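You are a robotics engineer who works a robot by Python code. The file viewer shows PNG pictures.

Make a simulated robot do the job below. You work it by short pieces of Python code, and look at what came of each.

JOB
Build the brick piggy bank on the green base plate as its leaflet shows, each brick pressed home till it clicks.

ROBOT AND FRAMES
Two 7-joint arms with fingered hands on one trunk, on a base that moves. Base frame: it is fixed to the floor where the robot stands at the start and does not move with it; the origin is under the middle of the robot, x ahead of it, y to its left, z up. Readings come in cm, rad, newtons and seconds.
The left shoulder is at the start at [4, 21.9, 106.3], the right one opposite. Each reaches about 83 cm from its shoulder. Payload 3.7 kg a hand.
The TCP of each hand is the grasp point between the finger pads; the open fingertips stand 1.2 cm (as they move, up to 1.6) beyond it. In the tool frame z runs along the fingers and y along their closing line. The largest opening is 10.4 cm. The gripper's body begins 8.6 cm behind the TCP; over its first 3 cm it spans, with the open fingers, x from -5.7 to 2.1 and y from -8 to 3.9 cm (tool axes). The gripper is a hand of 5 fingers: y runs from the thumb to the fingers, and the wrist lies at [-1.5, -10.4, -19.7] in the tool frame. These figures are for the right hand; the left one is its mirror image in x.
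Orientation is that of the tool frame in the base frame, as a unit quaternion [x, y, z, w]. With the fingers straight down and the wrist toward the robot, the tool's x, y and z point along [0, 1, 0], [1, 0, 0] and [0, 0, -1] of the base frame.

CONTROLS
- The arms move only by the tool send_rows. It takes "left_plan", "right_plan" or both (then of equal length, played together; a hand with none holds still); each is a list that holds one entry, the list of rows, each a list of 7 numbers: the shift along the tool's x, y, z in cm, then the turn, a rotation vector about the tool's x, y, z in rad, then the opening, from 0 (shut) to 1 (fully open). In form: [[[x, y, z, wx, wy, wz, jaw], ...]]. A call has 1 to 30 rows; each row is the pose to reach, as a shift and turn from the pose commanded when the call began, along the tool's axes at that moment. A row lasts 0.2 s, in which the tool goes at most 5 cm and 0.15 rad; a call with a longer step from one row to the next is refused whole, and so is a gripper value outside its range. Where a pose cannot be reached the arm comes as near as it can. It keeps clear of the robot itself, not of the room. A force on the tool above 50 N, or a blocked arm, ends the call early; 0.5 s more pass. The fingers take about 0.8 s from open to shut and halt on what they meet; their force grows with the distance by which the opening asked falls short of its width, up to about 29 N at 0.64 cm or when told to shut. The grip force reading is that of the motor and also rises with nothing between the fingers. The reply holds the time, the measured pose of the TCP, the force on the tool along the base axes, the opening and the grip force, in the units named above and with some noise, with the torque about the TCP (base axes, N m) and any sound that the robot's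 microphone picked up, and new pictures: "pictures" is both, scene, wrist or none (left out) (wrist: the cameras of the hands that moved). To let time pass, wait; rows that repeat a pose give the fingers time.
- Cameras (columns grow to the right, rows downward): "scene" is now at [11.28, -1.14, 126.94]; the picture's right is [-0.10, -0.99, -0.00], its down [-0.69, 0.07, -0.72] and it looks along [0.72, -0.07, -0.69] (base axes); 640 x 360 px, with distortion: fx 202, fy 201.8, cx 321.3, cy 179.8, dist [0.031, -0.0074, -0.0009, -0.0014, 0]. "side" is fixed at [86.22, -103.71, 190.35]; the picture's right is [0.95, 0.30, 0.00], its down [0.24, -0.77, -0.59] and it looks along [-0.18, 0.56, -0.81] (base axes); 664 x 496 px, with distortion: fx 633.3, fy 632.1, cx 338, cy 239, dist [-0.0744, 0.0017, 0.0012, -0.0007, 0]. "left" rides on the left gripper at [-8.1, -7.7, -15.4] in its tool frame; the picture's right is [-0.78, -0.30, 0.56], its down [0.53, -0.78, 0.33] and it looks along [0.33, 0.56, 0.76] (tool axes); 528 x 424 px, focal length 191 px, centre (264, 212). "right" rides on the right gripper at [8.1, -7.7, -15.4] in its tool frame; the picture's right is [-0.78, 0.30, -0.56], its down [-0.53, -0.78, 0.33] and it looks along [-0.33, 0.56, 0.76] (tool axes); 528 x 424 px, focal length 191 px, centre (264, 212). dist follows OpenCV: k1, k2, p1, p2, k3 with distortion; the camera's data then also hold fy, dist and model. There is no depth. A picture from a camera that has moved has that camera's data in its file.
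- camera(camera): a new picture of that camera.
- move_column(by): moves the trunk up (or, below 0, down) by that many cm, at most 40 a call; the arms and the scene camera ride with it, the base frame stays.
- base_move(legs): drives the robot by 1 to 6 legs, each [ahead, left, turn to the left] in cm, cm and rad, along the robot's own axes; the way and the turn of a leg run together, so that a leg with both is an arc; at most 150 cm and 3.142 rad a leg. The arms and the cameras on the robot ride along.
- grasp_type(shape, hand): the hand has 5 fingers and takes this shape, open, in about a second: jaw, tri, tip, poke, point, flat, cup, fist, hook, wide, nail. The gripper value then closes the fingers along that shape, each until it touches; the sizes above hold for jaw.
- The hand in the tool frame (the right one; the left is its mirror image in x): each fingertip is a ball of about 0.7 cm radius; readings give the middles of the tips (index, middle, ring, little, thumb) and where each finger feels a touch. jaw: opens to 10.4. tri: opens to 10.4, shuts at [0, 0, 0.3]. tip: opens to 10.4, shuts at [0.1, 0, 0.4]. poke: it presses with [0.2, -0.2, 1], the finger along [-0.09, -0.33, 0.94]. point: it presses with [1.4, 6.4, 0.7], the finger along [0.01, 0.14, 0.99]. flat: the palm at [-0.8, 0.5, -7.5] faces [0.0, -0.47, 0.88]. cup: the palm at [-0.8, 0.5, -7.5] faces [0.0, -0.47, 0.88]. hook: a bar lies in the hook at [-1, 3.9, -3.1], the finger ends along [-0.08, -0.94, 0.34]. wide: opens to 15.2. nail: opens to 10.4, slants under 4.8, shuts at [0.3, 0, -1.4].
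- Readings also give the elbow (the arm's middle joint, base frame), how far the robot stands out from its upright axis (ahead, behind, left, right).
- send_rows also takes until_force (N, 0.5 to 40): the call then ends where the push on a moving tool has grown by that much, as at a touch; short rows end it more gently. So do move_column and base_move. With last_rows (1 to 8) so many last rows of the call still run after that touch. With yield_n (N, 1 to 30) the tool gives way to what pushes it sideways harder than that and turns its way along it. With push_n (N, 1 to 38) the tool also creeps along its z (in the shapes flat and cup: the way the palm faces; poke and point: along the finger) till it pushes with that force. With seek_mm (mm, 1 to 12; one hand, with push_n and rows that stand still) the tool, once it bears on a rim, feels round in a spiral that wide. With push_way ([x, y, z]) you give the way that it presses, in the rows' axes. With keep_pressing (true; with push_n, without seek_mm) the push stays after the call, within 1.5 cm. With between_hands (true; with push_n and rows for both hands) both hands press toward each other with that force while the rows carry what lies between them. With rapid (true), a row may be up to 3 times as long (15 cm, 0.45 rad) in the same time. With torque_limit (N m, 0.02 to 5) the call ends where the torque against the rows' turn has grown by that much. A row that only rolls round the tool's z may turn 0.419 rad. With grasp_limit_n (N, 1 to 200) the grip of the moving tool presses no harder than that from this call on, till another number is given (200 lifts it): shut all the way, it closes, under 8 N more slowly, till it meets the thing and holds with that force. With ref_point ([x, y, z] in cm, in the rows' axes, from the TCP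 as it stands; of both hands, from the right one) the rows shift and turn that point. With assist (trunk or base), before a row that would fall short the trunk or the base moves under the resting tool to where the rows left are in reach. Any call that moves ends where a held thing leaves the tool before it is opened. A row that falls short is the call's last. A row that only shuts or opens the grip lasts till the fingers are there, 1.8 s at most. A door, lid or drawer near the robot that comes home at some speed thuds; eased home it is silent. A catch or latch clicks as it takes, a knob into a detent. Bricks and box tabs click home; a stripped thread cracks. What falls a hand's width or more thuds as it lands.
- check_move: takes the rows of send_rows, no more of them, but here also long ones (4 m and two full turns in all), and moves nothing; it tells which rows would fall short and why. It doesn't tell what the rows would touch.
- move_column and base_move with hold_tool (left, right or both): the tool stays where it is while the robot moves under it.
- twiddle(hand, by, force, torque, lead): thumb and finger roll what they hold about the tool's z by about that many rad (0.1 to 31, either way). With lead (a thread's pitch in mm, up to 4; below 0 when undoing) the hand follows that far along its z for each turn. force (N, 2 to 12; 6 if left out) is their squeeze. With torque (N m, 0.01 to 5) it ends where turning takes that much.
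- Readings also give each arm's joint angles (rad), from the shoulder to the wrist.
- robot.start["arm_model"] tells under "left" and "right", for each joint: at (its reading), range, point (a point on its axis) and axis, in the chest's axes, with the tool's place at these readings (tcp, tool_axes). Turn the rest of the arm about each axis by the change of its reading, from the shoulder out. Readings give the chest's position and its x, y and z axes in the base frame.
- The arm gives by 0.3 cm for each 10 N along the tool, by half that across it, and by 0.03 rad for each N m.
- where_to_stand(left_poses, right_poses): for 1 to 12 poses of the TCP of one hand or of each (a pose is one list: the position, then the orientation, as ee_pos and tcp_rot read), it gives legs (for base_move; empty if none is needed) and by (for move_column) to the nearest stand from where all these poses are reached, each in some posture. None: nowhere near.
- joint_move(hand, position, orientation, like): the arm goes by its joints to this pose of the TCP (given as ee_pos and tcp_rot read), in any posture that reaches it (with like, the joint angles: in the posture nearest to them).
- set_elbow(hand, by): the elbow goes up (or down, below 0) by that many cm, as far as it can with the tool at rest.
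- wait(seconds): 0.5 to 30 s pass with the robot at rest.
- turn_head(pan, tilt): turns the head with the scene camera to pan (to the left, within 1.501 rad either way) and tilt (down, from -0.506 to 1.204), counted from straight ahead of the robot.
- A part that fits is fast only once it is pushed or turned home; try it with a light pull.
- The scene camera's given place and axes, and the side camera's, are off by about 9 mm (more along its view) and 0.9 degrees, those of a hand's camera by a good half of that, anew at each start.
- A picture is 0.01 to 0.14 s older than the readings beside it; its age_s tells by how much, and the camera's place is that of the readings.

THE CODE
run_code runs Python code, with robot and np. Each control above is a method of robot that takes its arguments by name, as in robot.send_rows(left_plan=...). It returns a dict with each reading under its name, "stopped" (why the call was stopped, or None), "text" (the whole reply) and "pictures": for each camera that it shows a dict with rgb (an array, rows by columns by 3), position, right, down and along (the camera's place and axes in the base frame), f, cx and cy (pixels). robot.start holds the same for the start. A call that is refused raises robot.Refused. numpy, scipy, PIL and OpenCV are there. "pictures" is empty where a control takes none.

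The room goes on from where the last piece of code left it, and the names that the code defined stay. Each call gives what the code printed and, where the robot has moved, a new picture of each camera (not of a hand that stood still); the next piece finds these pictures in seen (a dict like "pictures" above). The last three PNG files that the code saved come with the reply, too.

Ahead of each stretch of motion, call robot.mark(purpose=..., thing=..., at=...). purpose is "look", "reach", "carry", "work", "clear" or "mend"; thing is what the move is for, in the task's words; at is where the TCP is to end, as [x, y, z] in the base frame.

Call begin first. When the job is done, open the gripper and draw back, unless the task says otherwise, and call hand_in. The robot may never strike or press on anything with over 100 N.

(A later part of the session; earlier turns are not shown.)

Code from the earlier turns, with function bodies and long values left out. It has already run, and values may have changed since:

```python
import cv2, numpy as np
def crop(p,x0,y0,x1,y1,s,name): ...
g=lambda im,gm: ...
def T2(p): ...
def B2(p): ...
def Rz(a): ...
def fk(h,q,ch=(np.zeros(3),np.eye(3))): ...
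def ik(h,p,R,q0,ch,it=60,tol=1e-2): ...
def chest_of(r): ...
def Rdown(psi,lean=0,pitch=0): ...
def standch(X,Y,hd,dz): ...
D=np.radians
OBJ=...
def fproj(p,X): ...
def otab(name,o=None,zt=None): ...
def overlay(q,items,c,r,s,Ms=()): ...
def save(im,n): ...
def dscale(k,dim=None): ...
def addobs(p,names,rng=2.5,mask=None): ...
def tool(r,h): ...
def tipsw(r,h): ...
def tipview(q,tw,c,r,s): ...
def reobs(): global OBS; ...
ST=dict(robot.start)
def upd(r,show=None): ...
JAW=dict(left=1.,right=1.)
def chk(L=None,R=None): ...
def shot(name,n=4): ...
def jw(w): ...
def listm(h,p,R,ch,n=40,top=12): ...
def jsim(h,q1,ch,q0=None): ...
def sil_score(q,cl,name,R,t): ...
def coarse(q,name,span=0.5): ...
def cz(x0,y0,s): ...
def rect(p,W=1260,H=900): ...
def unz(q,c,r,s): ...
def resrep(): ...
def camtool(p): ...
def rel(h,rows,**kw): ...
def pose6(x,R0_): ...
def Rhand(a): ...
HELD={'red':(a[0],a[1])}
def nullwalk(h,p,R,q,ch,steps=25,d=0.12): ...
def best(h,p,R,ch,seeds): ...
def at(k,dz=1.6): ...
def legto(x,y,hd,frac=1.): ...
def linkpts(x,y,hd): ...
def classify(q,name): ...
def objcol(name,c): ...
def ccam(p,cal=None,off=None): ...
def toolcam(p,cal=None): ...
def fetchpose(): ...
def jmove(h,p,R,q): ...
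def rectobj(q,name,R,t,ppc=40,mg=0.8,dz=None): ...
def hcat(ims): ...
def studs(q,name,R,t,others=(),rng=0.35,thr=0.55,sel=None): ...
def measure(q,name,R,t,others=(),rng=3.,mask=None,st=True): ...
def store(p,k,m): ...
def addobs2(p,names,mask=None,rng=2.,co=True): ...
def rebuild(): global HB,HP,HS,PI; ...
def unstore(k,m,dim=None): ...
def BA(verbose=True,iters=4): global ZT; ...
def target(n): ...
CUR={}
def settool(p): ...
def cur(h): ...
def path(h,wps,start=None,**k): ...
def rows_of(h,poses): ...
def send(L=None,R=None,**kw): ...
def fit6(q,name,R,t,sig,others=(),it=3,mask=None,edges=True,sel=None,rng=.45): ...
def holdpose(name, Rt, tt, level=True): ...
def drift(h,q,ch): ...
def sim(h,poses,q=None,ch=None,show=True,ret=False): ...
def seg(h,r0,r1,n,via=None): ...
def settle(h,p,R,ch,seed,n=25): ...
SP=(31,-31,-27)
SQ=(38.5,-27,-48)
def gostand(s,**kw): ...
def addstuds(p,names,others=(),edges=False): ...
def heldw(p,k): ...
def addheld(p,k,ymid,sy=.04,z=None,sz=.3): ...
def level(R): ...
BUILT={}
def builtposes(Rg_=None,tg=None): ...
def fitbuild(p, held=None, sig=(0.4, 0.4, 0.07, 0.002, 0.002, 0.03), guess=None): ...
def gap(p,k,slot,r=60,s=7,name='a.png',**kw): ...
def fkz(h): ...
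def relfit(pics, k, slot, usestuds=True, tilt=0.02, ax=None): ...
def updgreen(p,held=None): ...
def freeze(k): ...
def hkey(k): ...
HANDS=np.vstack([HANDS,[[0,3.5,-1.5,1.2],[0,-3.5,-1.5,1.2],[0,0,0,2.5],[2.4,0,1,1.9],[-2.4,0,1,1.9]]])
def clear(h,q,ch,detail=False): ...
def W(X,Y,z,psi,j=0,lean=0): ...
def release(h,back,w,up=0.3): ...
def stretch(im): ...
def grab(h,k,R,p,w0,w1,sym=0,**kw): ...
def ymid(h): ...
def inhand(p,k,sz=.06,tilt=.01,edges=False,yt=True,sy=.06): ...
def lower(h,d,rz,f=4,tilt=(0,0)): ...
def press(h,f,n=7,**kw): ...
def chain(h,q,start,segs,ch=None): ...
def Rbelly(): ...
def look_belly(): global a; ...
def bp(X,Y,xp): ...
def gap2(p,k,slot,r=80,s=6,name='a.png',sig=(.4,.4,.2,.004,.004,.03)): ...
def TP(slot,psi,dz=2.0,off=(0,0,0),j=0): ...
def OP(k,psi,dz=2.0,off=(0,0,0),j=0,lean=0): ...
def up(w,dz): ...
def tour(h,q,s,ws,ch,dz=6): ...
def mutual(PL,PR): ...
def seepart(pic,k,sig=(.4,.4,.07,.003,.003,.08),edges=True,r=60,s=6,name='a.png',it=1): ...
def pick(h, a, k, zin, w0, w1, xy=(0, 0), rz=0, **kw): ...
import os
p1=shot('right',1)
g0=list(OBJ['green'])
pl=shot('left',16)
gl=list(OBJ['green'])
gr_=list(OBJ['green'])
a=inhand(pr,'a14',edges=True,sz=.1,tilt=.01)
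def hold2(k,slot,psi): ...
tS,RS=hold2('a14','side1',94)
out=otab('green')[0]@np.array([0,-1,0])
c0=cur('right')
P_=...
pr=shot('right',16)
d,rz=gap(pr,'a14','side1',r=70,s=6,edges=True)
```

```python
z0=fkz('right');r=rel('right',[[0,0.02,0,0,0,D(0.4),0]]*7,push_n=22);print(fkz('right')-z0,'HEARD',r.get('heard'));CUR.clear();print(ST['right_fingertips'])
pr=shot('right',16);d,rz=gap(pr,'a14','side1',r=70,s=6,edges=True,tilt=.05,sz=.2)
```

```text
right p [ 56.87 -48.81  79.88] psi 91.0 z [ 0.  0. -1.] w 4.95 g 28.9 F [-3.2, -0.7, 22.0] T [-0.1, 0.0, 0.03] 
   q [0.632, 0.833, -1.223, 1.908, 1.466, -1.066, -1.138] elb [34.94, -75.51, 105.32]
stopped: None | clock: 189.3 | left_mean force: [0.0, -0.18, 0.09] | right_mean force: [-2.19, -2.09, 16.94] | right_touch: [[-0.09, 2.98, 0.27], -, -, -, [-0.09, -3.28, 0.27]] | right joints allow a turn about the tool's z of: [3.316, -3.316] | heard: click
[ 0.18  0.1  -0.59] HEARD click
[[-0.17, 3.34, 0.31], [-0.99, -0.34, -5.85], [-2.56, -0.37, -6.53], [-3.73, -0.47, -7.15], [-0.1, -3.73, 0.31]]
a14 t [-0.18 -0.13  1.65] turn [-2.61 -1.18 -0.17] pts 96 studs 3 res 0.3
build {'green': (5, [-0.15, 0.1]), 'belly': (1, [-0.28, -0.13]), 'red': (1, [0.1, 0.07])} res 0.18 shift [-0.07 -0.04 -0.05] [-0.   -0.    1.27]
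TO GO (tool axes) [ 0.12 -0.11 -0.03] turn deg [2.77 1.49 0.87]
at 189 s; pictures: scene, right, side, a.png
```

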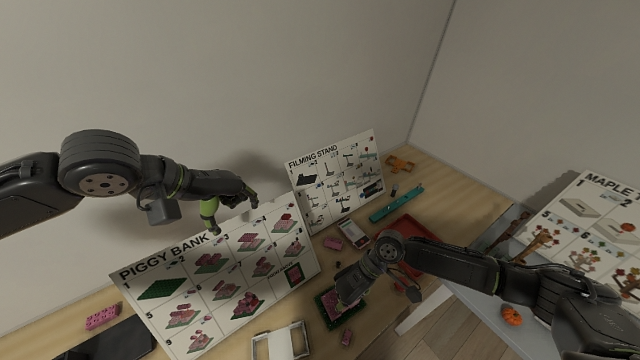

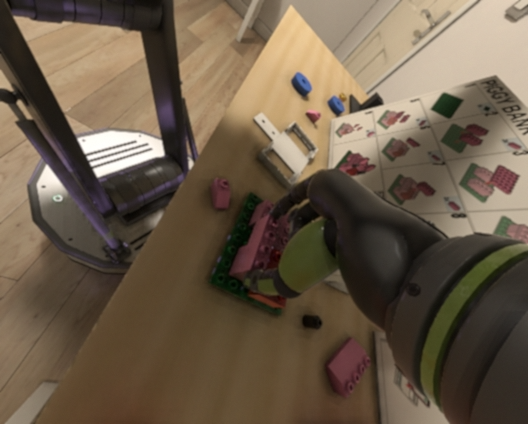

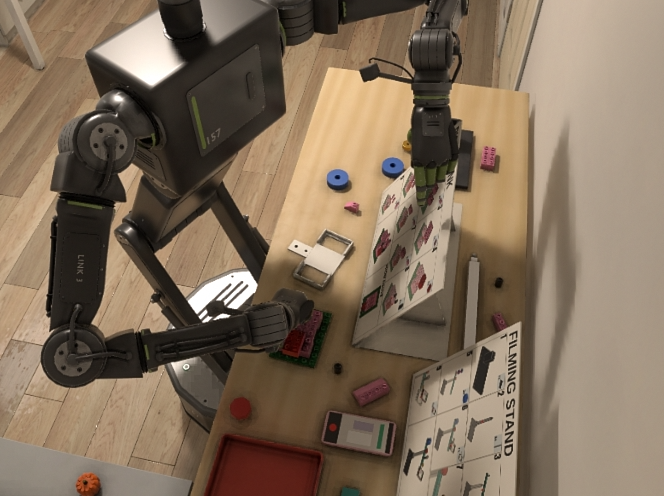

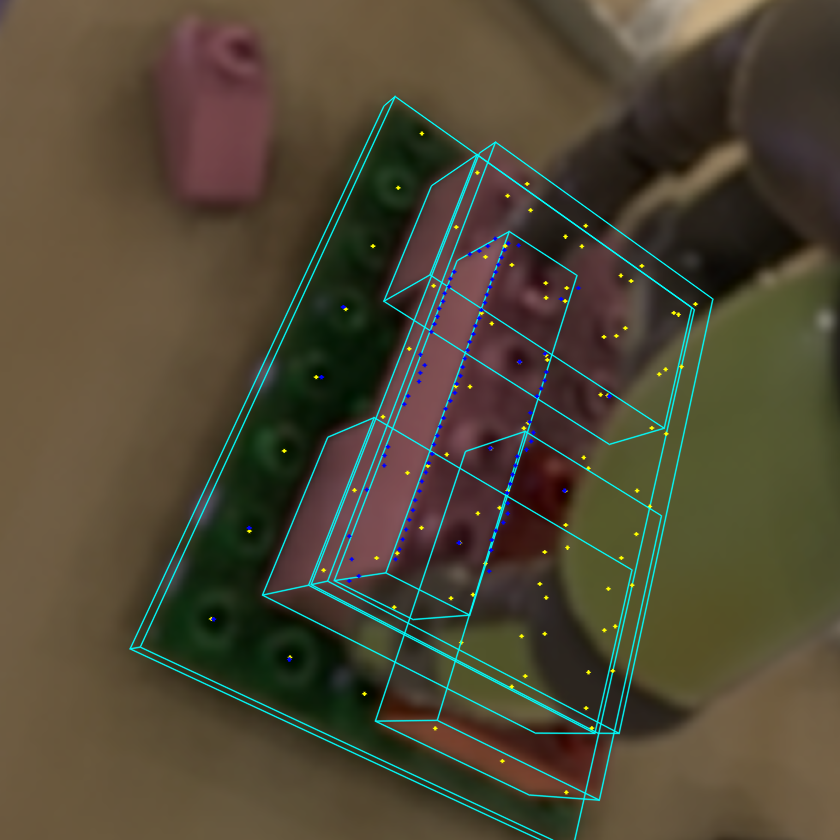

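```python
robot.mark(purpose='clear',thing='pink 1x4 brick',at=[58,-70,91])
r=rel('right',[[0.03,0.02,-0.55,0,0,0,0],[0.05,0.03,-0.85,0,0,0,0],[0.05,0.03,-1.1,0,0,0,jw(7.3)],[0.1,0.03,-2.8,0,0,0,jw(7.5)]]);CUR.clear();BUILT['a14']='side1'
pr=shot('right',16);updgreen(pr);settool(pr);c0=cur('right')
P_=path('right',[(c0[0]+[0,-1.5,3.5],Rdown(D(87)),.73),(np.array([58,-70,91.]),Rdown(D(62)),.75)],v=4,w=.135);q=sim('right',P_)
for f in(.5,1): print(clear('right',q,standch(*(np.array(SP)*(1-f)+np.array(SQ)*f),17),True))
r=send(R=P_)
pl=shot('left',16);updgreen(pl)
del BUILT['a14'];save(relfit([pl],'a14','side1',tilt=.03),'a.png');BUILT['a14']='side1'
crop(shot('scene',16),305,270,375,335,12,'b.png')
```

```text
right p [ 56.81 -48.79  81.73] psi 91.0 z [-0. -0. -1.] w 7.64 g 0.1 F [0.9, -0.2, 0.5] T [0.03, -0.01, 0.0] 
   q [0.651, 0.857, -1.208, 1.965, 1.473, -1.094, -1.091] elb [34.7, -76.01, 106.18]
stopped: None | clock: 190.6 | right joints allow a turn about the tool's z of: [3.142, -3.491]
build {'green': (5, [-0.06, 0.17]), 'belly': (5, [-0.02, 0.05]), 'red': (1, [0.04, 0.06]), 'a14': (4, [-0.09, -0.16])} res 0.15 shift [ 0.05 -0.03 -0.08] [ 0.    0.04 -0.19]
green now [ 59.19 -47.4   75.09] -87.18629067536878
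right 8 rows; q [ 0.68  1.31 -0.94  1.8   1.93 -1.09 -1.21] elb [ 25.66 -80.34 116.55] lim 0.43  {}
{'gray': (7.4, 29)}
{'gray': (7.0, 32)}
right p [ 58.15 -70.13  90.95] psi 62.2 z [-0.01 -0.   -1.  ] w 7.42 g 0.0 F [0.1, -0.3, -0.4] T [0.0, 0.0, 0.03] 
   q [0.668, 1.295, -0.916, 1.806, 1.902, -1.105, -1.189] elb [25.67, -80.54, 116.28]
stopped: None | clock: 193.3 | right joints allow a turn about the tool's z of: [3.316, -2.443]
build {'green': (3, [0.22, -0.09]), 'belly': (8, [0.01, -0.16]), 'red': (6, [0.01, 0.19]), 'a14': (4, [-0.16, 0.14])} res 0.15 shift [-0.08  0.09 -0.08] [-0.01  0.02 -0.28]
green now [ 59.15 -47.51  75.09] -86.9042588438785
a14 offset from seat [-0.03 -0.    0.23] [-0.01 -1.12 -1.  ] sd [0.23 0.12 0.38] [[8, 1, 9, 16, 12, 8]]
at 193 s; pictures: scene, right, side, a.png, b.png
```

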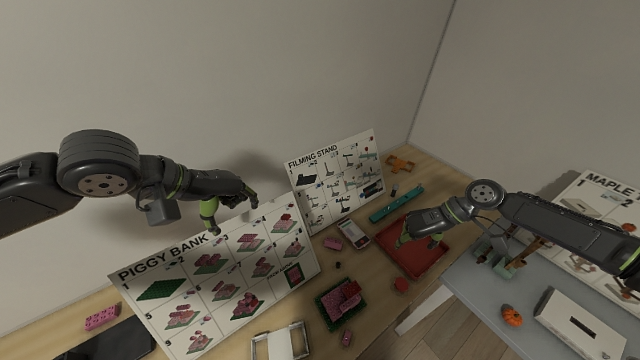

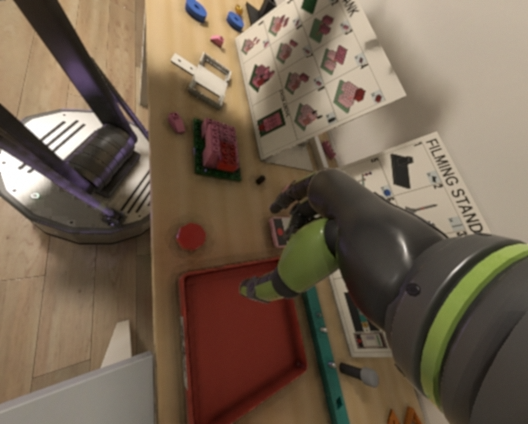

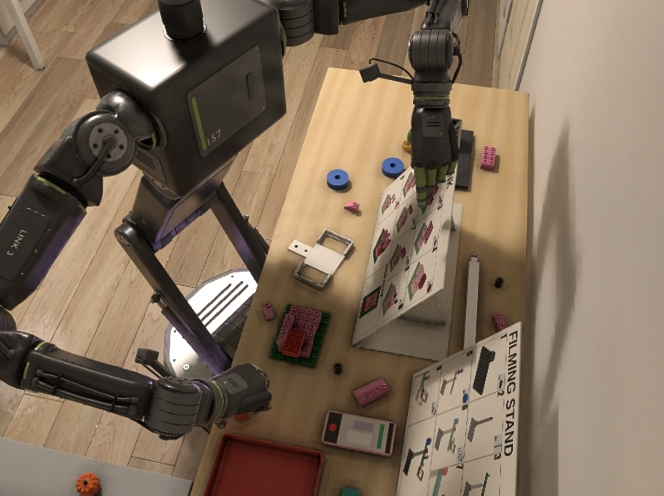

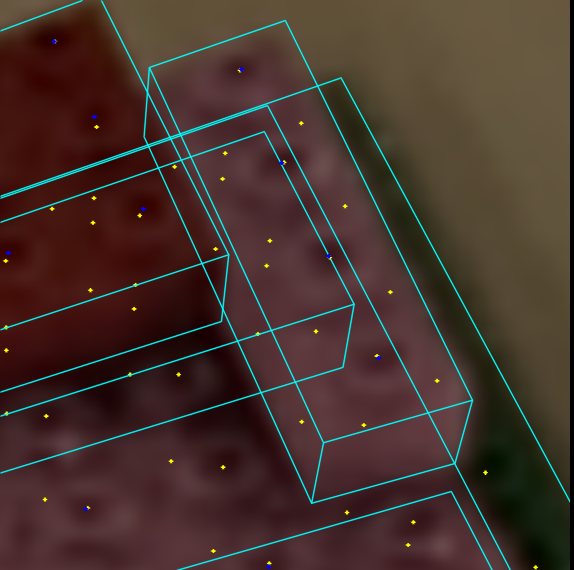

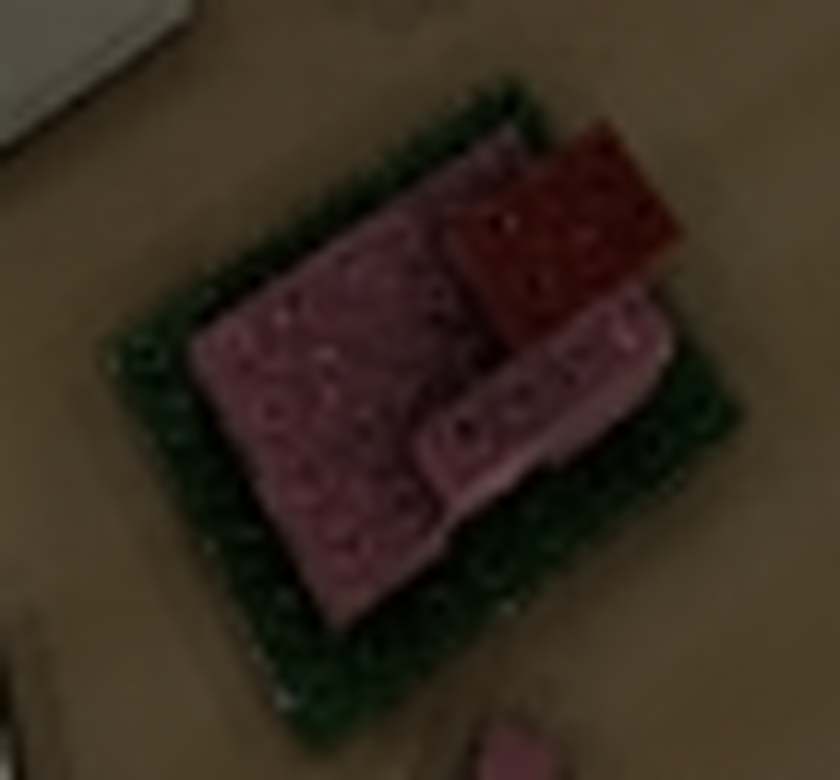

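```python
print(np.round(HANDS,1))
qL=np.array(ST['left_joint angles']);chq=standch(*SQ,17);pq,Rq,_,_=fk('left',qL,chq)
def WL(X,Y,z,psi,j,lean=0,pitch=0): return (B2((X,Y,z)),Rdown(D(psi),D(lean),D(pitch)),j)
def prof(h,P_,q,ch):
    for i,(p_,R_,j) in enumerate(P_):
        q,e=ik(h,p_,R_,drift(h,q,ch),ch,it=20,tol=.03);print(i,T2(p_),round(np.degrees(np.arctan2(R_[1,1],R_[0,1]))),np.round(q,2),{k:v for k,v in clear(h,q,ch,True).items() if v[0]<4 and k!='table'})
    return q
hb=OP('b14',-56.4,1.9,lean=8,j=.75)
wp=[WL(87.5,-44,106.5,-92,.75),WL(92,-43.7,96,-92,.75),WL(93,-43.7,85,-88,.75,1),WL(93.6,-43.7,81.5,-72,.75,4),up(hb,3.0)]
P_=path('left',wp,start=(pq,Rq),v=3.5,w=.12);q=prof('left',P_,qL,chq);q=prof('left',[hb]*3,q,chq)
```

```text
[[  0.6   1.5  -7.    1.8]
 [ -1.5   1.5  -7.    1.8]
 [ -4.    1.2  -7.    1.8]
 [ -4.    2.3  -4.    1.6]
 [ -1.5   2.5  -4.    1.6]
 [  0.8   4.   -4.    1.4]
 [ -0.5  -1.5 -10.    2.7]
 [ -3.   -1.5 -10.    2.7]
 [ -1.5  -5.  -12.5   3.5]
 [ -1.5  -7.5 -15.7   3.8]
 [  0.   -5.   -6.    1.8]
 [  8.1  -7.9 -15.9   2.4]
 [  5.   -8.5 -17.    1.5]
 [  0.    3.5  -1.5   1.2]
 [  0.   -3.5  -1.5   1.2]
 [  0.    0.    0.    2.5]
 [  2.4   0.    1.    1.9]
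 [ -2.4   0.    1.    1.9]]
0 [ 77.07 -46.92 108.75] -91 [ 1.56  1.09 -1.37  2.19  1.51 -1.1   0.28] {}
1 [ 79.61 -46.1  108.57] -91 [ 1.55  1.14 -1.36  2.14  1.57 -1.09  0.17] {}
2 [ 82.77 -45.11 108.09] -92 [ 1.53  1.19 -1.36  2.07  1.63 -1.08  0.02] {'leaf': (3.7, 31)}
3 [ 85.89 -44.28 107.22] -92 [ 1.5   1.22 -1.36  1.98  1.68 -1.07 -0.12] {}
4 [ 88.62 -43.9  105.45] -92 [ 1.46  1.23 -1.37  1.9   1.71 -1.04 -0.24] {'wall': (3.8, 14)}
5 [ 90.2  -43.78 102.51] -92 [ 1.4   1.23 -1.39  1.84  1.7  -0.98 -0.31] {'wall': (2.3, 14)}
6 [ 91.27 -43.72  99.34] -92 [ 1.34  1.22 -1.42  1.79  1.7  -0.91 -0.38] {'wall': (1.2, 14)}
7 [ 91.99 -43.7   96.08] -92 [ 1.28  1.2  -1.44  1.74  1.7  -0.85 -0.43] {'wall': (0.5, 14)}
8 [ 92.37 -43.7   92.76] -91 [ 1.21  1.18 -1.46  1.71  1.67 -0.77 -0.45] {'wall': (0.4, 14)}
9 [ 92.63 -43.7   89.42] -90 [ 1.15  1.15 -1.48  1.67  1.64 -0.69 -0.45] {'wall': (0.5, 14)}
10 [ 92.88 -43.7   86.09] -89 [ 1.1   1.12 -1.5   1.61  1.61 -0.61 -0.46] {'leaf': (2.6, 26), 'wall': (0.6, 14)}
11 [ 93.16 -43.7   83.78] -84 [ 1.07  1.1  -1.54  1.61  1.46 -0.53 -0.28] {'leaf': (2.3, 26), 'wall': (1.4, 14)}
12 [ 93.39 -43.7   82.34] -77 [ 1.04  1.09 -1.56  1.63  1.2  -0.49  0.03] {'leaf': (2.2, 26), 'wall': (2.5, 18)}
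13 [ 93.66 -43.7   81.32] -71 [ 0.99  1.08 -1.53  1.65  0.94 -0.52  0.33] {'leaf': (2.2, 26), 'wall': (2.1, 18)}
14 [ 94.05 -43.7   80.53] -64 [ 0.93  1.05 -1.47  1.66  0.73 -0.6   0.57] {'leaf': (2.2, 26), 'strut': (3.4, 26), 'wall': (1.7, 18)}
15 [ 94.43 -43.71  80.07] -59 [ 0.89  1.03 -1.43  1.67  0.6  -0.67  0.71] {'leaf': (2.4, 26), 'strut': (2.9, 26), 'wall': (1.4, 18)}
16 [ 94.66 -43.71  79.91] -56 [ 0.87  1.02 -1.41  1.67  0.55 -0.72  0.78] {'leaf': (2.4, 26), 'strut': (2.8, 26), 'wall': (1.2, 18)}
0 [ 94.66 -43.71  76.91] -56 [ 0.82  0.97 -1.41  1.59  0.49 -0.66  0.81] {'leaf': (2.2, 9), 'strut': (1.8, 26), 'wall': (1.2, 18)}
1 [ 94.66 -43.71  76.91] -56 [ 0.82  0.97 -1.41  1.59  0.49 -0.66  0.8 ] {'leaf': (2.2, 9), 'strut': (1.8, 26), 'wall': (1.2, 18)}
2 [ 94.66 -43.71  76.91] -56 [ 0.81  0.97 -1.41  1.59  0.49 -0.66  0.8 ] {'leaf': (2.1, 9), 'strut': (1.8, 26), 'wall': (1.2, 18)}
at 193 s; pictures: none, as the robot has not moved
```

```python
robot.mark(purpose='reach',thing='pink 1x4 brick (behind the leaflet)',at=[98.6,-33.9,76.9])
r=gostand(SQ)
pl=shot('left',12);save(cv2.resize(g(pl['rgb'],0.8),None,fx=2,fy=2,interpolation=cv2.INTER_CUBIC),'a.png')
qL=np.array(ST['left_joint angles']);ch=chest_of(ST);settool(pl);JAW['left']=.71
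wp=[WL(87.5,-44,106.5,-86,.75),WL(91.3,-43.7,96,-83,.75),WL(92.4,-43.7,85.5,-82,.75,0),WL(93.4,-43.7,81.5,-71,.75,3),up(hb,3.0)]
P_=path('left',wp,v=3.5,w=.12);q=prof('left',P_,qL,ch)
```

```text
left p [ 80.31 -39.78 108.73] psi -90.8 z [-0.01  0.   -1.  ] w 7.39 g 0.0 F [0.8, 0.8, -0.1] T [-0.02, 0.0, 0.0] 
   q [1.567, 1.056, -1.374, 2.218, 1.482, -1.11, 0.349] elb [89.17, -0.96, 123.83]
right p [ 48.92 -71.05  90.96] psi 41.3 z [-0.01  0.   -1.  ] w 7.42 g 0.1 F [0.2, 0.1, 0.8] T [0.02, 0.0, 0.02] 
   q [0.668, 1.295, -0.916, 1.805, 1.902, -1.105, -1.189] elb [14.96, -69.27, 116.27]
stopped: None | clock: 195.3
[ 3.7   7.9  -0.37] now [ 38.94 -27.5    0.  ] -47.38360965731908
0 [ 77.27 -47.1  108.79] -90 [ 1.56  1.08 -1.37  2.19  1.5  -1.11  0.31] {}
1 [ 79.78 -46.24 108.61] -90 [ 1.55  1.13 -1.37  2.15  1.54 -1.1   0.22] {}
2 [ 82.89 -45.2  108.14] -88 [ 1.53  1.18 -1.37  2.09  1.58 -1.08  0.11] {'leaf': (3.8, 31)}
3 [ 85.96 -44.3  107.26] -87 [ 1.51  1.22 -1.37  2.02  1.6  -1.06  0.01] {}
4 [ 88.52 -43.89 105.34] -85 [ 1.46  1.24 -1.39  1.96  1.6  -1.02 -0.05] {}
5 [ 89.83 -43.78 102.29] -85 [ 1.4   1.24 -1.41  1.92  1.57 -0.94 -0.09] {'wall': (3.9, 14)}
6 [ 90.69 -43.72  99.09] -84 [ 1.34  1.23 -1.44  1.89  1.54 -0.87 -0.11] {'wall': (3.2, 14)}
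7 [ 91.33 -43.7   95.84] -83 [ 1.28  1.22 -1.47  1.85  1.5  -0.79 -0.12] {'wall': (2.7, 14)}
8 [ 91.72 -43.7   92.54] -83 [ 1.22  1.2  -1.5   1.8   1.47 -0.71 -0.14] {'wall': (2.4, 14)}
9 [ 91.99 -43.7   89.24] -82 [ 1.16  1.17 -1.52  1.75  1.45 -0.64 -0.16] {'leaf': (2.8, 26), 'wall': (2.2, 14)}
10 [ 92.33 -43.7   85.94] -82 [ 1.1   1.13 -1.54  1.68  1.44 -0.57 -0.19] {'leaf': (1.4, 26), 'wall': (1.9, 14)}
11 [ 92.87 -43.7   83.17] -77 [ 1.06  1.1  -1.56  1.66  1.22 -0.51  0.05] {'leaf': (1.6, 26), 'wall': (2.8, 14)}
12 [ 93.46 -43.7   81.38] -70 [ 1.    1.07 -1.54  1.66  0.95 -0.51  0.34] {'leaf': (2.1, 26), 'wall': (2.2, 18)}
13 [ 94.01 -43.7   80.44] -64 [ 0.93  1.05 -1.48  1.66  0.73 -0.59  0.58] {'leaf': (2.3, 26), 'strut': (3.5, 26), 'wall': (1.7, 18)}
14 [ 94.43 -43.71  79.98] -59 [ 0.89  1.02 -1.44  1.67  0.6  -0.67  0.72] {'leaf': (2.4, 26), 'strut': (2.9, 26), 'wall': (1.3, 18)}
15 [ 94.66 -43.71  79.91] -56 [ 0.87  1.01 -1.42  1.68  0.54 -0.72  0.79] {'leaf': (2.4, 26), 'strut': (2.8, 26), 'wall': (1.2, 18)}
at 195 s; pictures: scene, right, left, side, a.png
```

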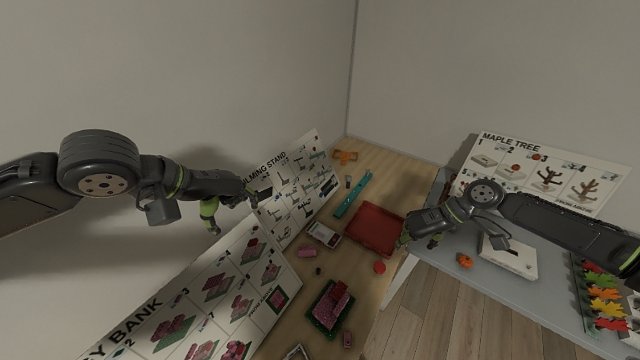

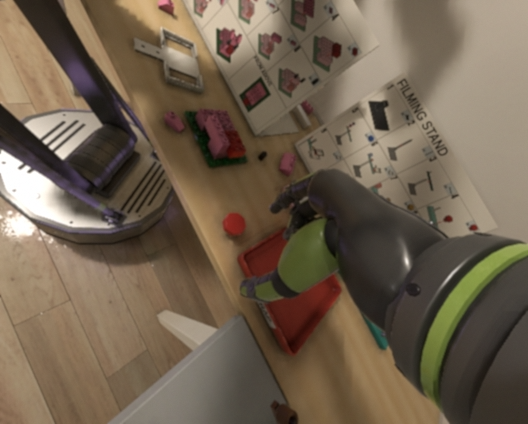

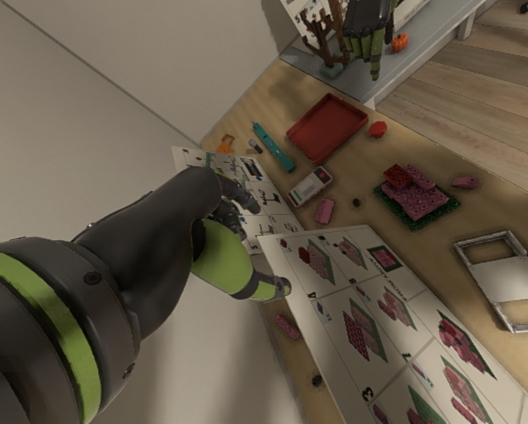

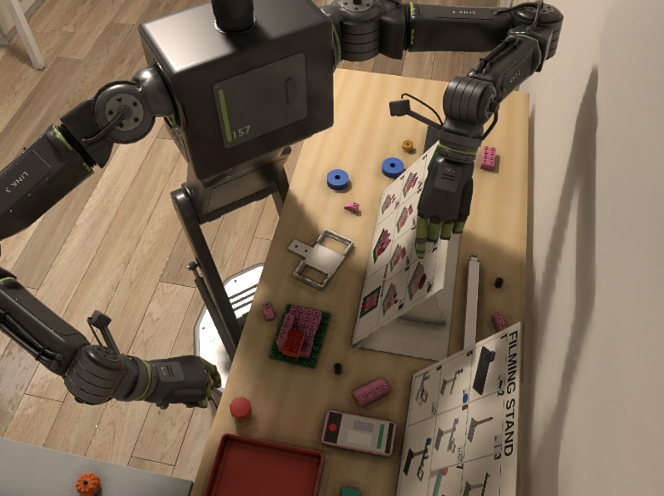

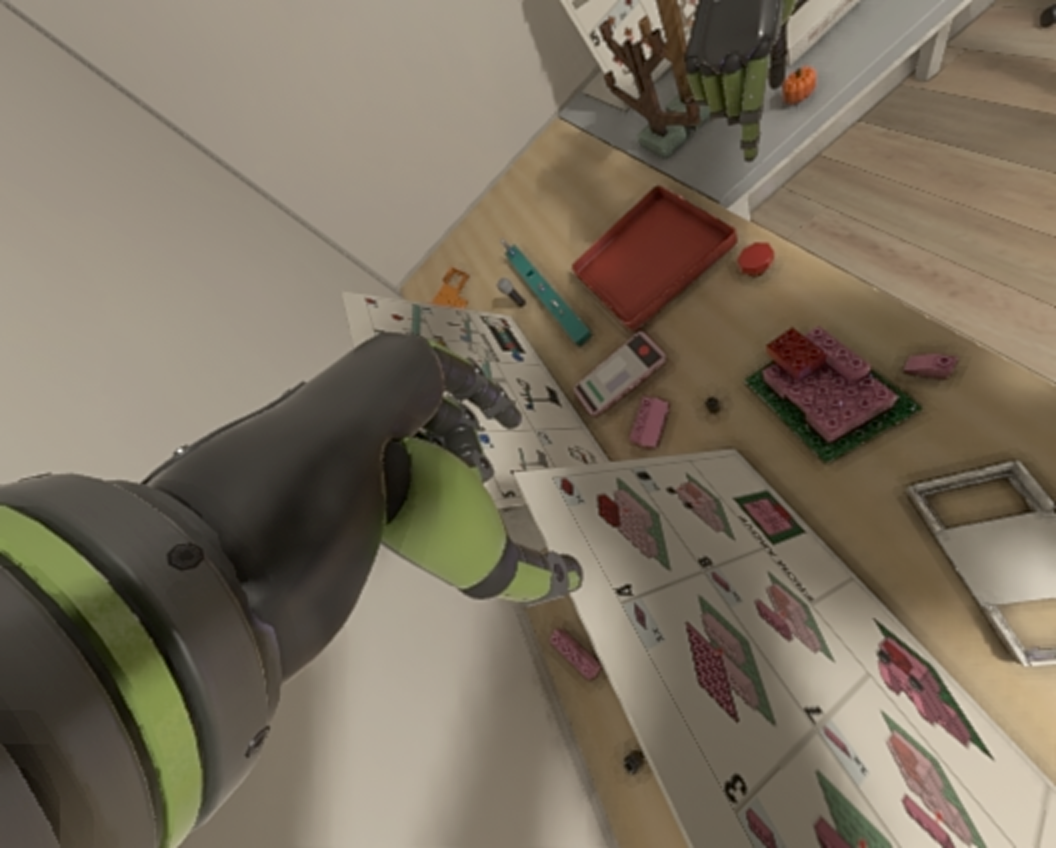

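```python
def drawlines(pic,lines,s=2,name='a.png',box=None):
    q_=ccam(pic);im=cv2.resize(g(pic['rgb'],0.7),None,fx=s,fy=s,interpolation=cv2.INTER_CUBIC)
    for A_,B_,c in lines:
        X=np.array([B2(np.array(A_)*(1-f)+np.array(B_)*f) for f in np.linspace(0,1,25)]);u,dd=fproj(q_,X)
        for v,z in zip(u,dd):
            if z>1: cv2.circle(im,(int((v[0]+.5)*s*8-4),int((v[1]+.5)*s*8-4)),10,c,-1,cv2.LINE_AA,3)
    if box: im=im[box[1]*s:box[3]*s,box[0]*s:box[2]*s]
    save(im,name)
drawlines(pl,[((79.9,-53.2,101.3),(79.9,-11.2,101.3),(255,0,0)),((64.9,-53.2,75),(79.9,-53.2,101.3),(255,0,0)),((99.3,-60,75),(99.3,-10,75),(0,0,255)),((101.5,-60,75),(101.5,-10,75),(0,160,0)),((93.4,-57,101.3),(93.4,-100,101.3),(255,0,255))],4,box=(160,130,400,424))
a=seepart(pl,'b14',r=30,s=10,name='b.png')
```

```text
b14 t [18.33 -5.85 33.69] turn [ 0.03 -0.01  0.38] pts 35 studs 3 res 0.2
b14 at [ 98.46 -34.09  75.  ] yaw -56.8
at 195 s; pictures: a.png, b.png
```

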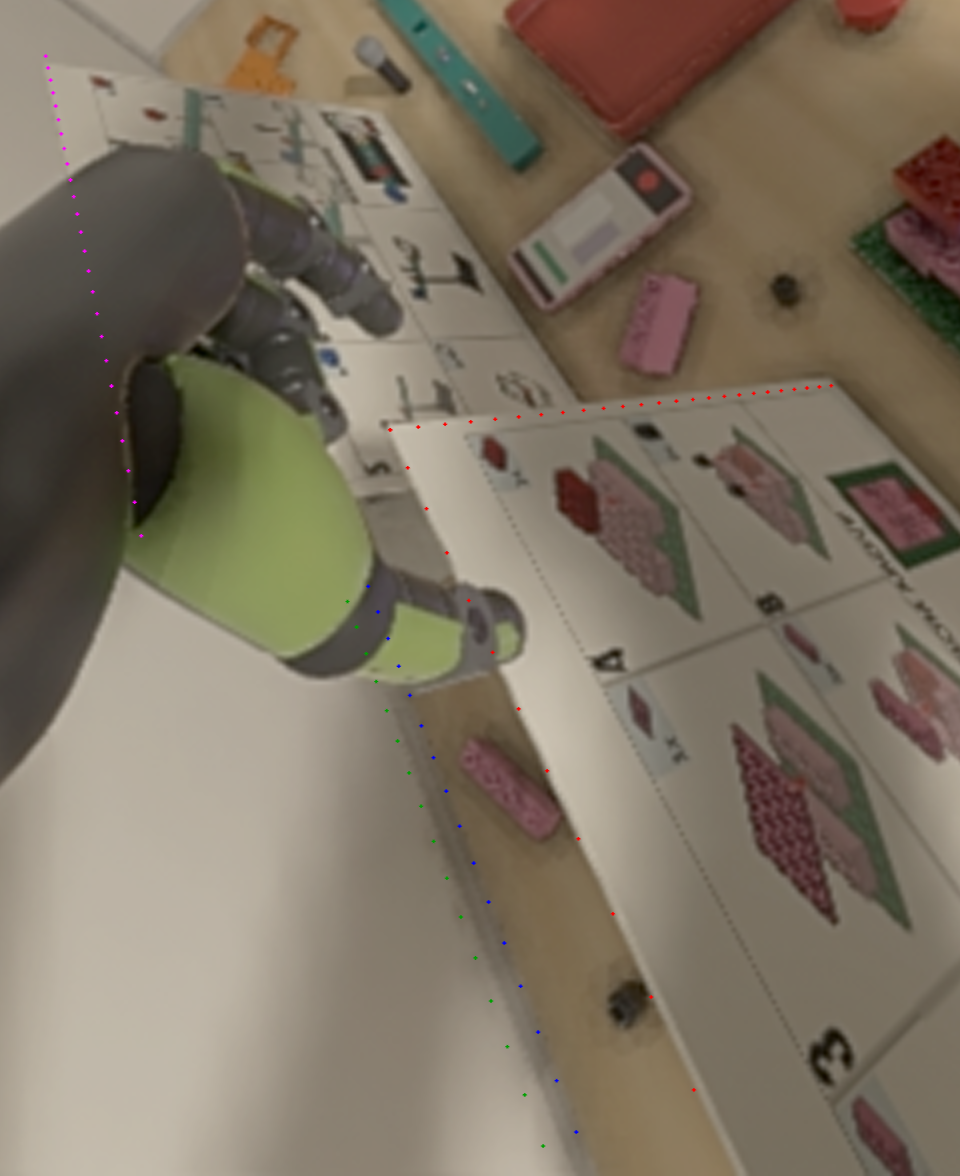

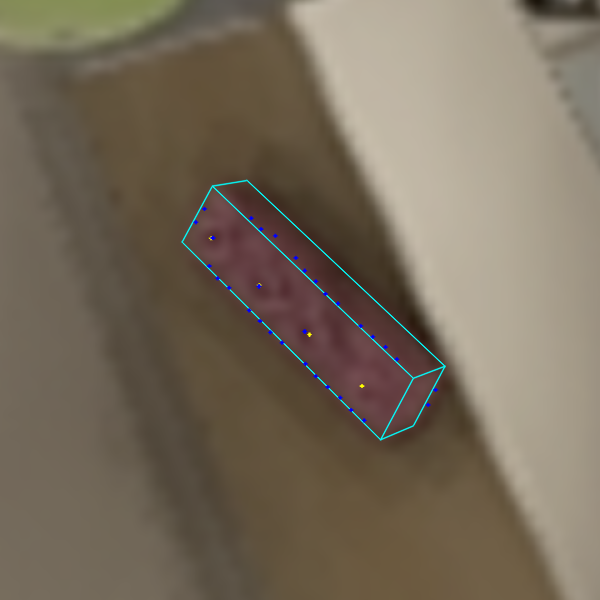

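```python
r=upd(robot.grasp_type(shape='tip',hand='left'),['left']);JAW['left']=1.0
hb=OP('b14',np.degrees(OBJ['b14'][2]),1.9,lean=8,j=.76)
wp=[WL(87.5,-44,106.5,-86,.8),WL(91.4,-43.7,96,-83,.76),WL(92.55,-43.7,85.5,-82,.76,0),WL(93.4,-43.7,81.5,-71,.76,3),up(hb,3.0)]
P_=path('left',wp,v=3.3,w=.115);sim('left',P_)
r=send(L=P_);print(ST['left_fingertips'])
pl=shot('left',16);a=seepart(pl,'b14',sig=(.4,.4,.15,.003,.003,.08))
```

```text
left p [ 80.36 -39.7  108.79] psi -90.8 z [-0.01  0.   -1.  ] w 9.5 g 0.1 F [0.0, -1.4, 0.1] T [-0.06, -0.01, -0.04] 
   q [1.567, 1.058, -1.374, 2.218, 1.482, -1.11, 0.349] elb [89.17, -0.96, 123.83]
stopped: None | clock: 196.2
left 16 rows; q [ 0.87  1.01 -1.42  1.68  0.54 -0.72  0.78] elb [ 86.82   0.3  111.65] lim 0.32  {'leaf': (1.6, 26, 10), 'wall': (1.3, 18, 15), 'fs': (7.8, 20, 8), 'strut': (2.6, 26, 15)}
left p [ 98.59 -34.    79.82] psi -56.9 z [ 0.12  0.07 -0.99] w 7.85 g 0.1 F [0.5, 0.0, -0.7] T [0.01, -0.01, 0.03] 
   q [0.866, 1.012, -1.417, 1.674, 0.536, -0.705, 0.784] elb [86.66, 0.43, 111.88]
stopped: None | clock: 200.7 | left joints allow a turn about the tool's z of: [0.349, -2.967]
[[-0.08, 4.58, 0.45], [0.95, -0.41, -4.72], [2.5, -0.74, -5.49], [3.65, -0.78, -6.2], [-0.02, -4.77, 0.34]]
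b14 t [-0.64 -0.14  4.7 ] turn [-0.02 -0.   -0.27] pts 74 studs 4 res 0.17
b14 at [ 98.4  -33.97  75.06] yaw -56.5
at 201 s; pictures: scene, left, side, a.png
```

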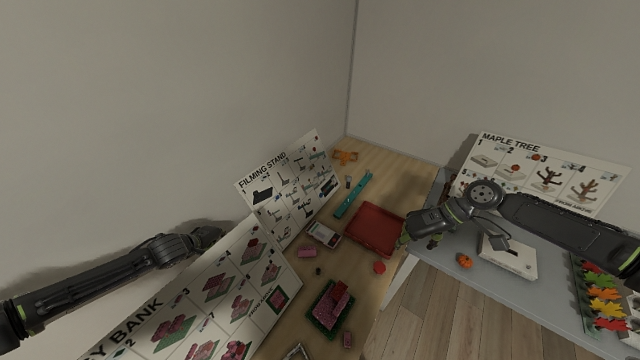

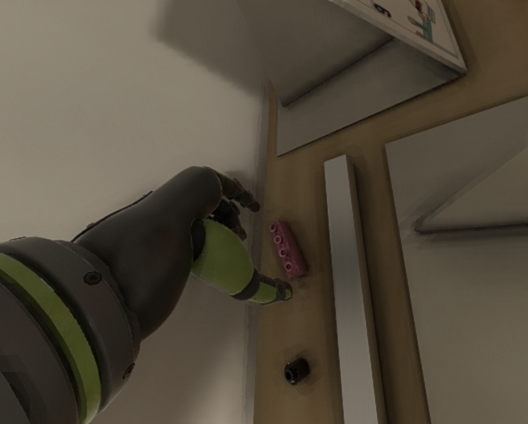

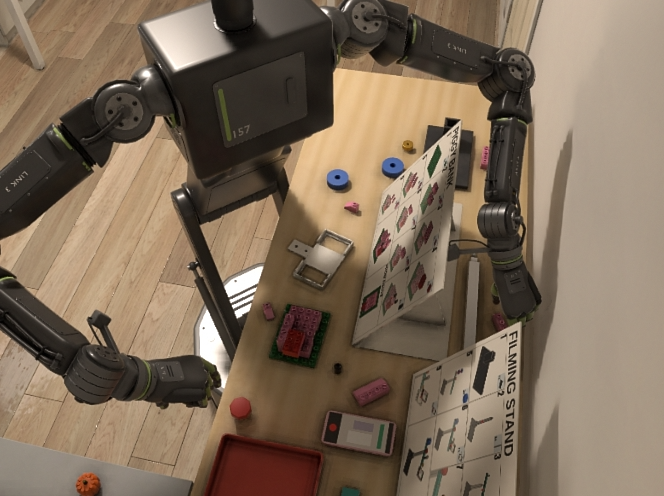

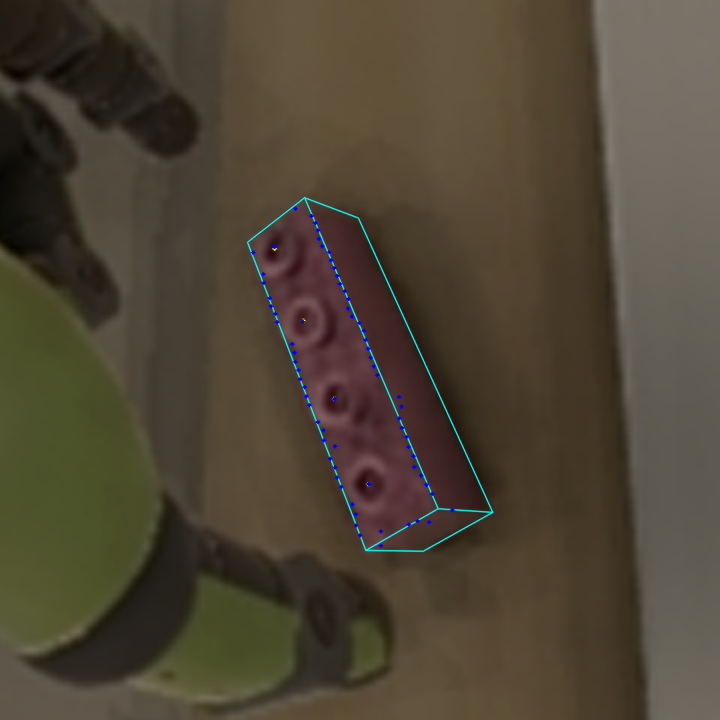

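```python
print(a[0][:,2])
xl=a[0][:,0]*np.sign(a[0][1,0]);rz=-np.arctan2(xl[0],xl[1]);print(np.degrees(rz))
r=pick('left',a,'b14',1.89,7.4,6.8,xy=(-0.32,-0.05),rz=rz,grasp_limit_n=200)
def inhand2(pic,k,sig=(.3,.1,.1,.02,.03,.06),edges=True,yt=True):
    t0=HELD[k][1].copy()
    if yt: t0[1]=ymid(pic['name'])
    a=fit6(toolcam(pic),k,HELD[k][0],t0,sig,edges=edges);HELD[k]=a[:2];print('up in tool',a[0][:,2]*100,'x',a[0][:,0]*100);return a
pl=shot('left',16);a=inhand2(pl,'b14')
save(hcat([overlay(toolcam(pl),[('b14',a[0],a[1])],(0,0,1),60,6,[a[2]]),tipview(toolcam(pl),pl['tips'][[0,4]],(0,0,1),60,6)]),'a.png')
```

```text
[ 0.14  0.   -0.99]
-0.5118490719761433
left p [ 98.49 -33.88  77.21] psi -56.5 z [ 0.12  0.08 -0.99] w 5.09 g 29.0 F [0.0, -0.3, -0.1] T [0.01, 0.02, -0.01] 
   q [0.812, 0.974, -1.412, 1.602, 0.48, -0.66, 0.813] elb [86.11, -0.28, 110.46]
stopped: None | clock: 203.2 | left_mean force: [-0.03, -0.06, -0.05] | left_touch: [[0.17, 3.2, 0.41], -, -, -, [-0.08, -3.34, 0.26]] | right_mean force: [0.21, 0.03, 0.03] | left joints allow a turn about the tool's z of: [0.349, -3.142]
[[0.21, 3.35, 0.44], [0.84, -0.28, -5.35], [2.46, -0.7, -6.1], [3.57, -0.8, -6.8], [-0.05, -3.67, 0.33]]
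b14 t [-0.28 -0.12  1.94] turn [ 0.06 -1.02 -2.48] pts 32 studs 4 res 0.27
up in tool [ 15.69  -0.4  -98.76] x [ 4.33 99.91  0.28]
at 203 s; pictures: scene, left, side, a.png
```

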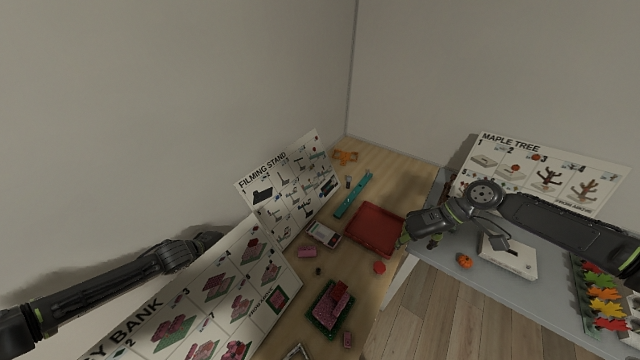

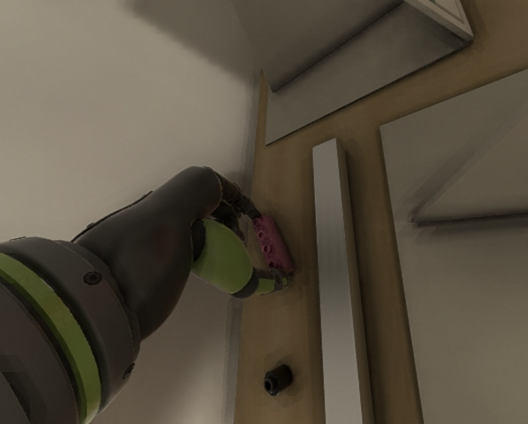

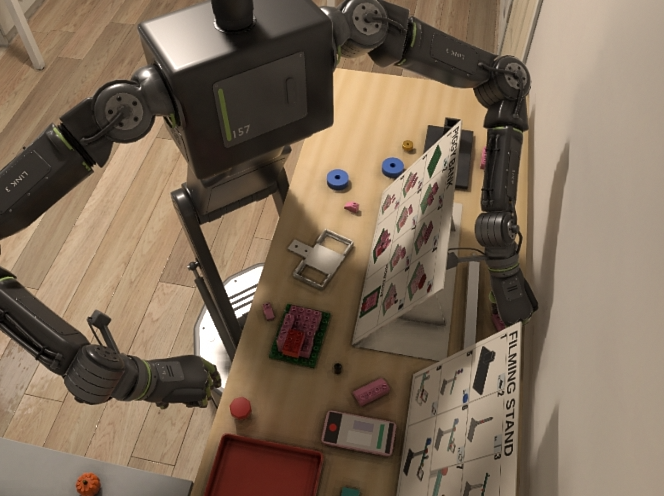

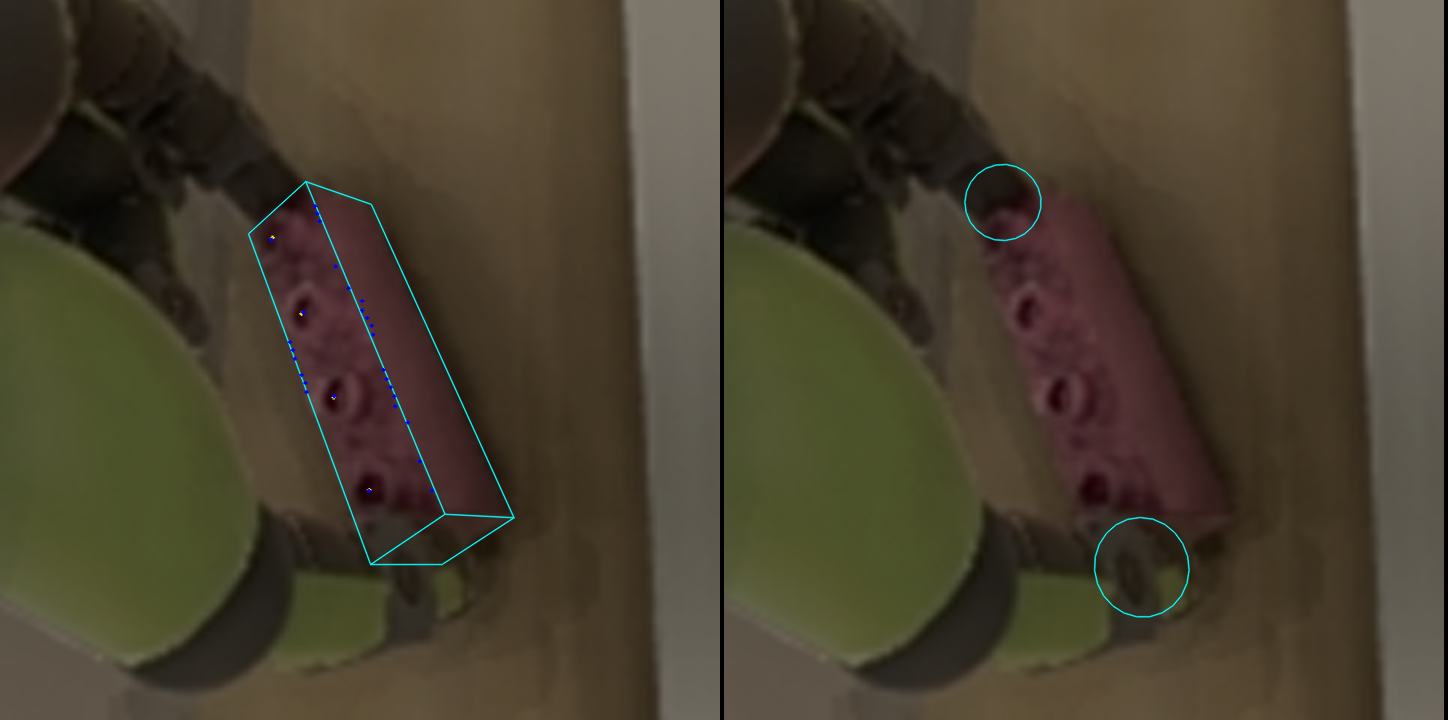

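```python
settool(pl);JAW['left']=0
wp=[up(hb,3.0)[:2]+(0,),WL(93.4,-43.7,81.7,-71,0,3),WL(92.6,-43.7,85.5,-82,0,0),WL(91.4,-43.7,96,-83,0),WL(88,-44,106,-86,0),WL(85,-44.5,108.7,-88,0,2)]
P_=path('left',wp,v=3.3,w=.115);q=sim('left',P_)
for f in(0,.33,.66,1): print(clear('left',q,standch(*(np.array(SQ)*(1-f)+np.array(SP)*f),17),True))
robot.mark(purpose='carry',thing='pink 1x4 brick',at=[61.6,-49.0,80.1])
r=send(L=P_)
if not r['stopped']:
    r=gostand(SP)
    pl=shot('left',16);a=inhand2(pl,'b14');updgreen(pl,'b14');pr=shot('right',12);g0=list(OBJ['green']);updgreen(pr);OBJ['green']=g0
```

```text
left 15 rows; q [ 1.52  1.22 -1.35  2.07  1.58 -1.1   0.05] elb [ 87.91   3.63 123.43] lim 0.45  {'leaf': (1.6, 26, 4), 'strut': (2.2, 26, 0), 'wall': (1.3, 18, 0), 'fs': (7.9, 20, 7)}
{'leaf': (4.5, 31), 'wall': (7.3, 5)}
{'leaf': (4.2, 31)}
{'leaf': (3.9, 31)}
{'leaf': (4.1, 31)}
left p [ 89.28 -35.67 108.7 ] psi -88.1 z [ 0.03  0.   -1.  ] w 5.02 g 29.2 F [-0.4, 0.3, 0.6] T [-0.03, 0.0, 0.01] 
   q [1.567, 1.222, -1.391, 2.061, 1.595, -1.079, 0.038] elb [88.07, 4.32, 123.68]
stopped: None | clock: 206.7 | left_touch: [[0.18, 3.2, 0.46], -, -, -, [0.15, -3.24, 0.39]] | left joints allow a turn about the tool's z of: [3.142, -2.967]
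left p [ 82.95 -22.42 108.77] psi -67.4 z [ 0.03  0.01 -1.  ] w 5.02 g 29.2 F [0.5, -0.3, 0.8] T [0.01, 0.02, -0.02] 
   q [1.566, 1.22, -1.393, 2.059, 1.593, -1.077, 0.038] elb [67.86, 14.2, 124.06]
right p [ 57.57 -69.67  90.83] psi 62.0 z [-0.01 -0.   -1.  ] w 7.42 g 0.0 F [0.2, -0.5, 0.5] T [-0.01, -0.01, 0.0] 
   q [0.667, 1.293, -0.916, 1.805, 1.902, -1.103, -1.19] elb [24.85, -79.85, 116.14]
stopped: None | clock: 208.8 | left_touch: [[0.16, 3.1, 0.45], -, -, -, [0.14, -3.25, 0.27]]
[-4.23 -7.63  0.36] now [ 30.96 -30.54   0.  ] -26.98631215066177
b14 t [-0.19 -0.1   2.07] turn [ 0.49 -0.47  2.34] pts 115 studs 4 res 0.2
up in tool [ 16.48   1.1  -98.63] x [ 0.23 99.99  1.16]
build {'green': (8, [-0.09, 0.07]), 'belly': (12, [0.0, -0.13]), 'red': (6, [0.02, 0.02]), 'a14': (4, [-0.01, 0.13])} res 0.09 shift [ 0.09  0.   -0.  ] [-0.02 -0.05  0.2 ]
green now [ 59.23 -47.48  75.01] -87.10633477197693
build {'green': (2, [-0.4, -0.27]), 'red': (3, [-0.02, -0.03]), 'a14': (1, [0.4, 0.1])} res 0.11 shift [-0.05  0.22 -0.01] [-0.01 -0.01  1.26]
green now [ 59.37 -47.31  75.01] -88.36708796727086
at 209 s; pictures: scene, right, left, side
```

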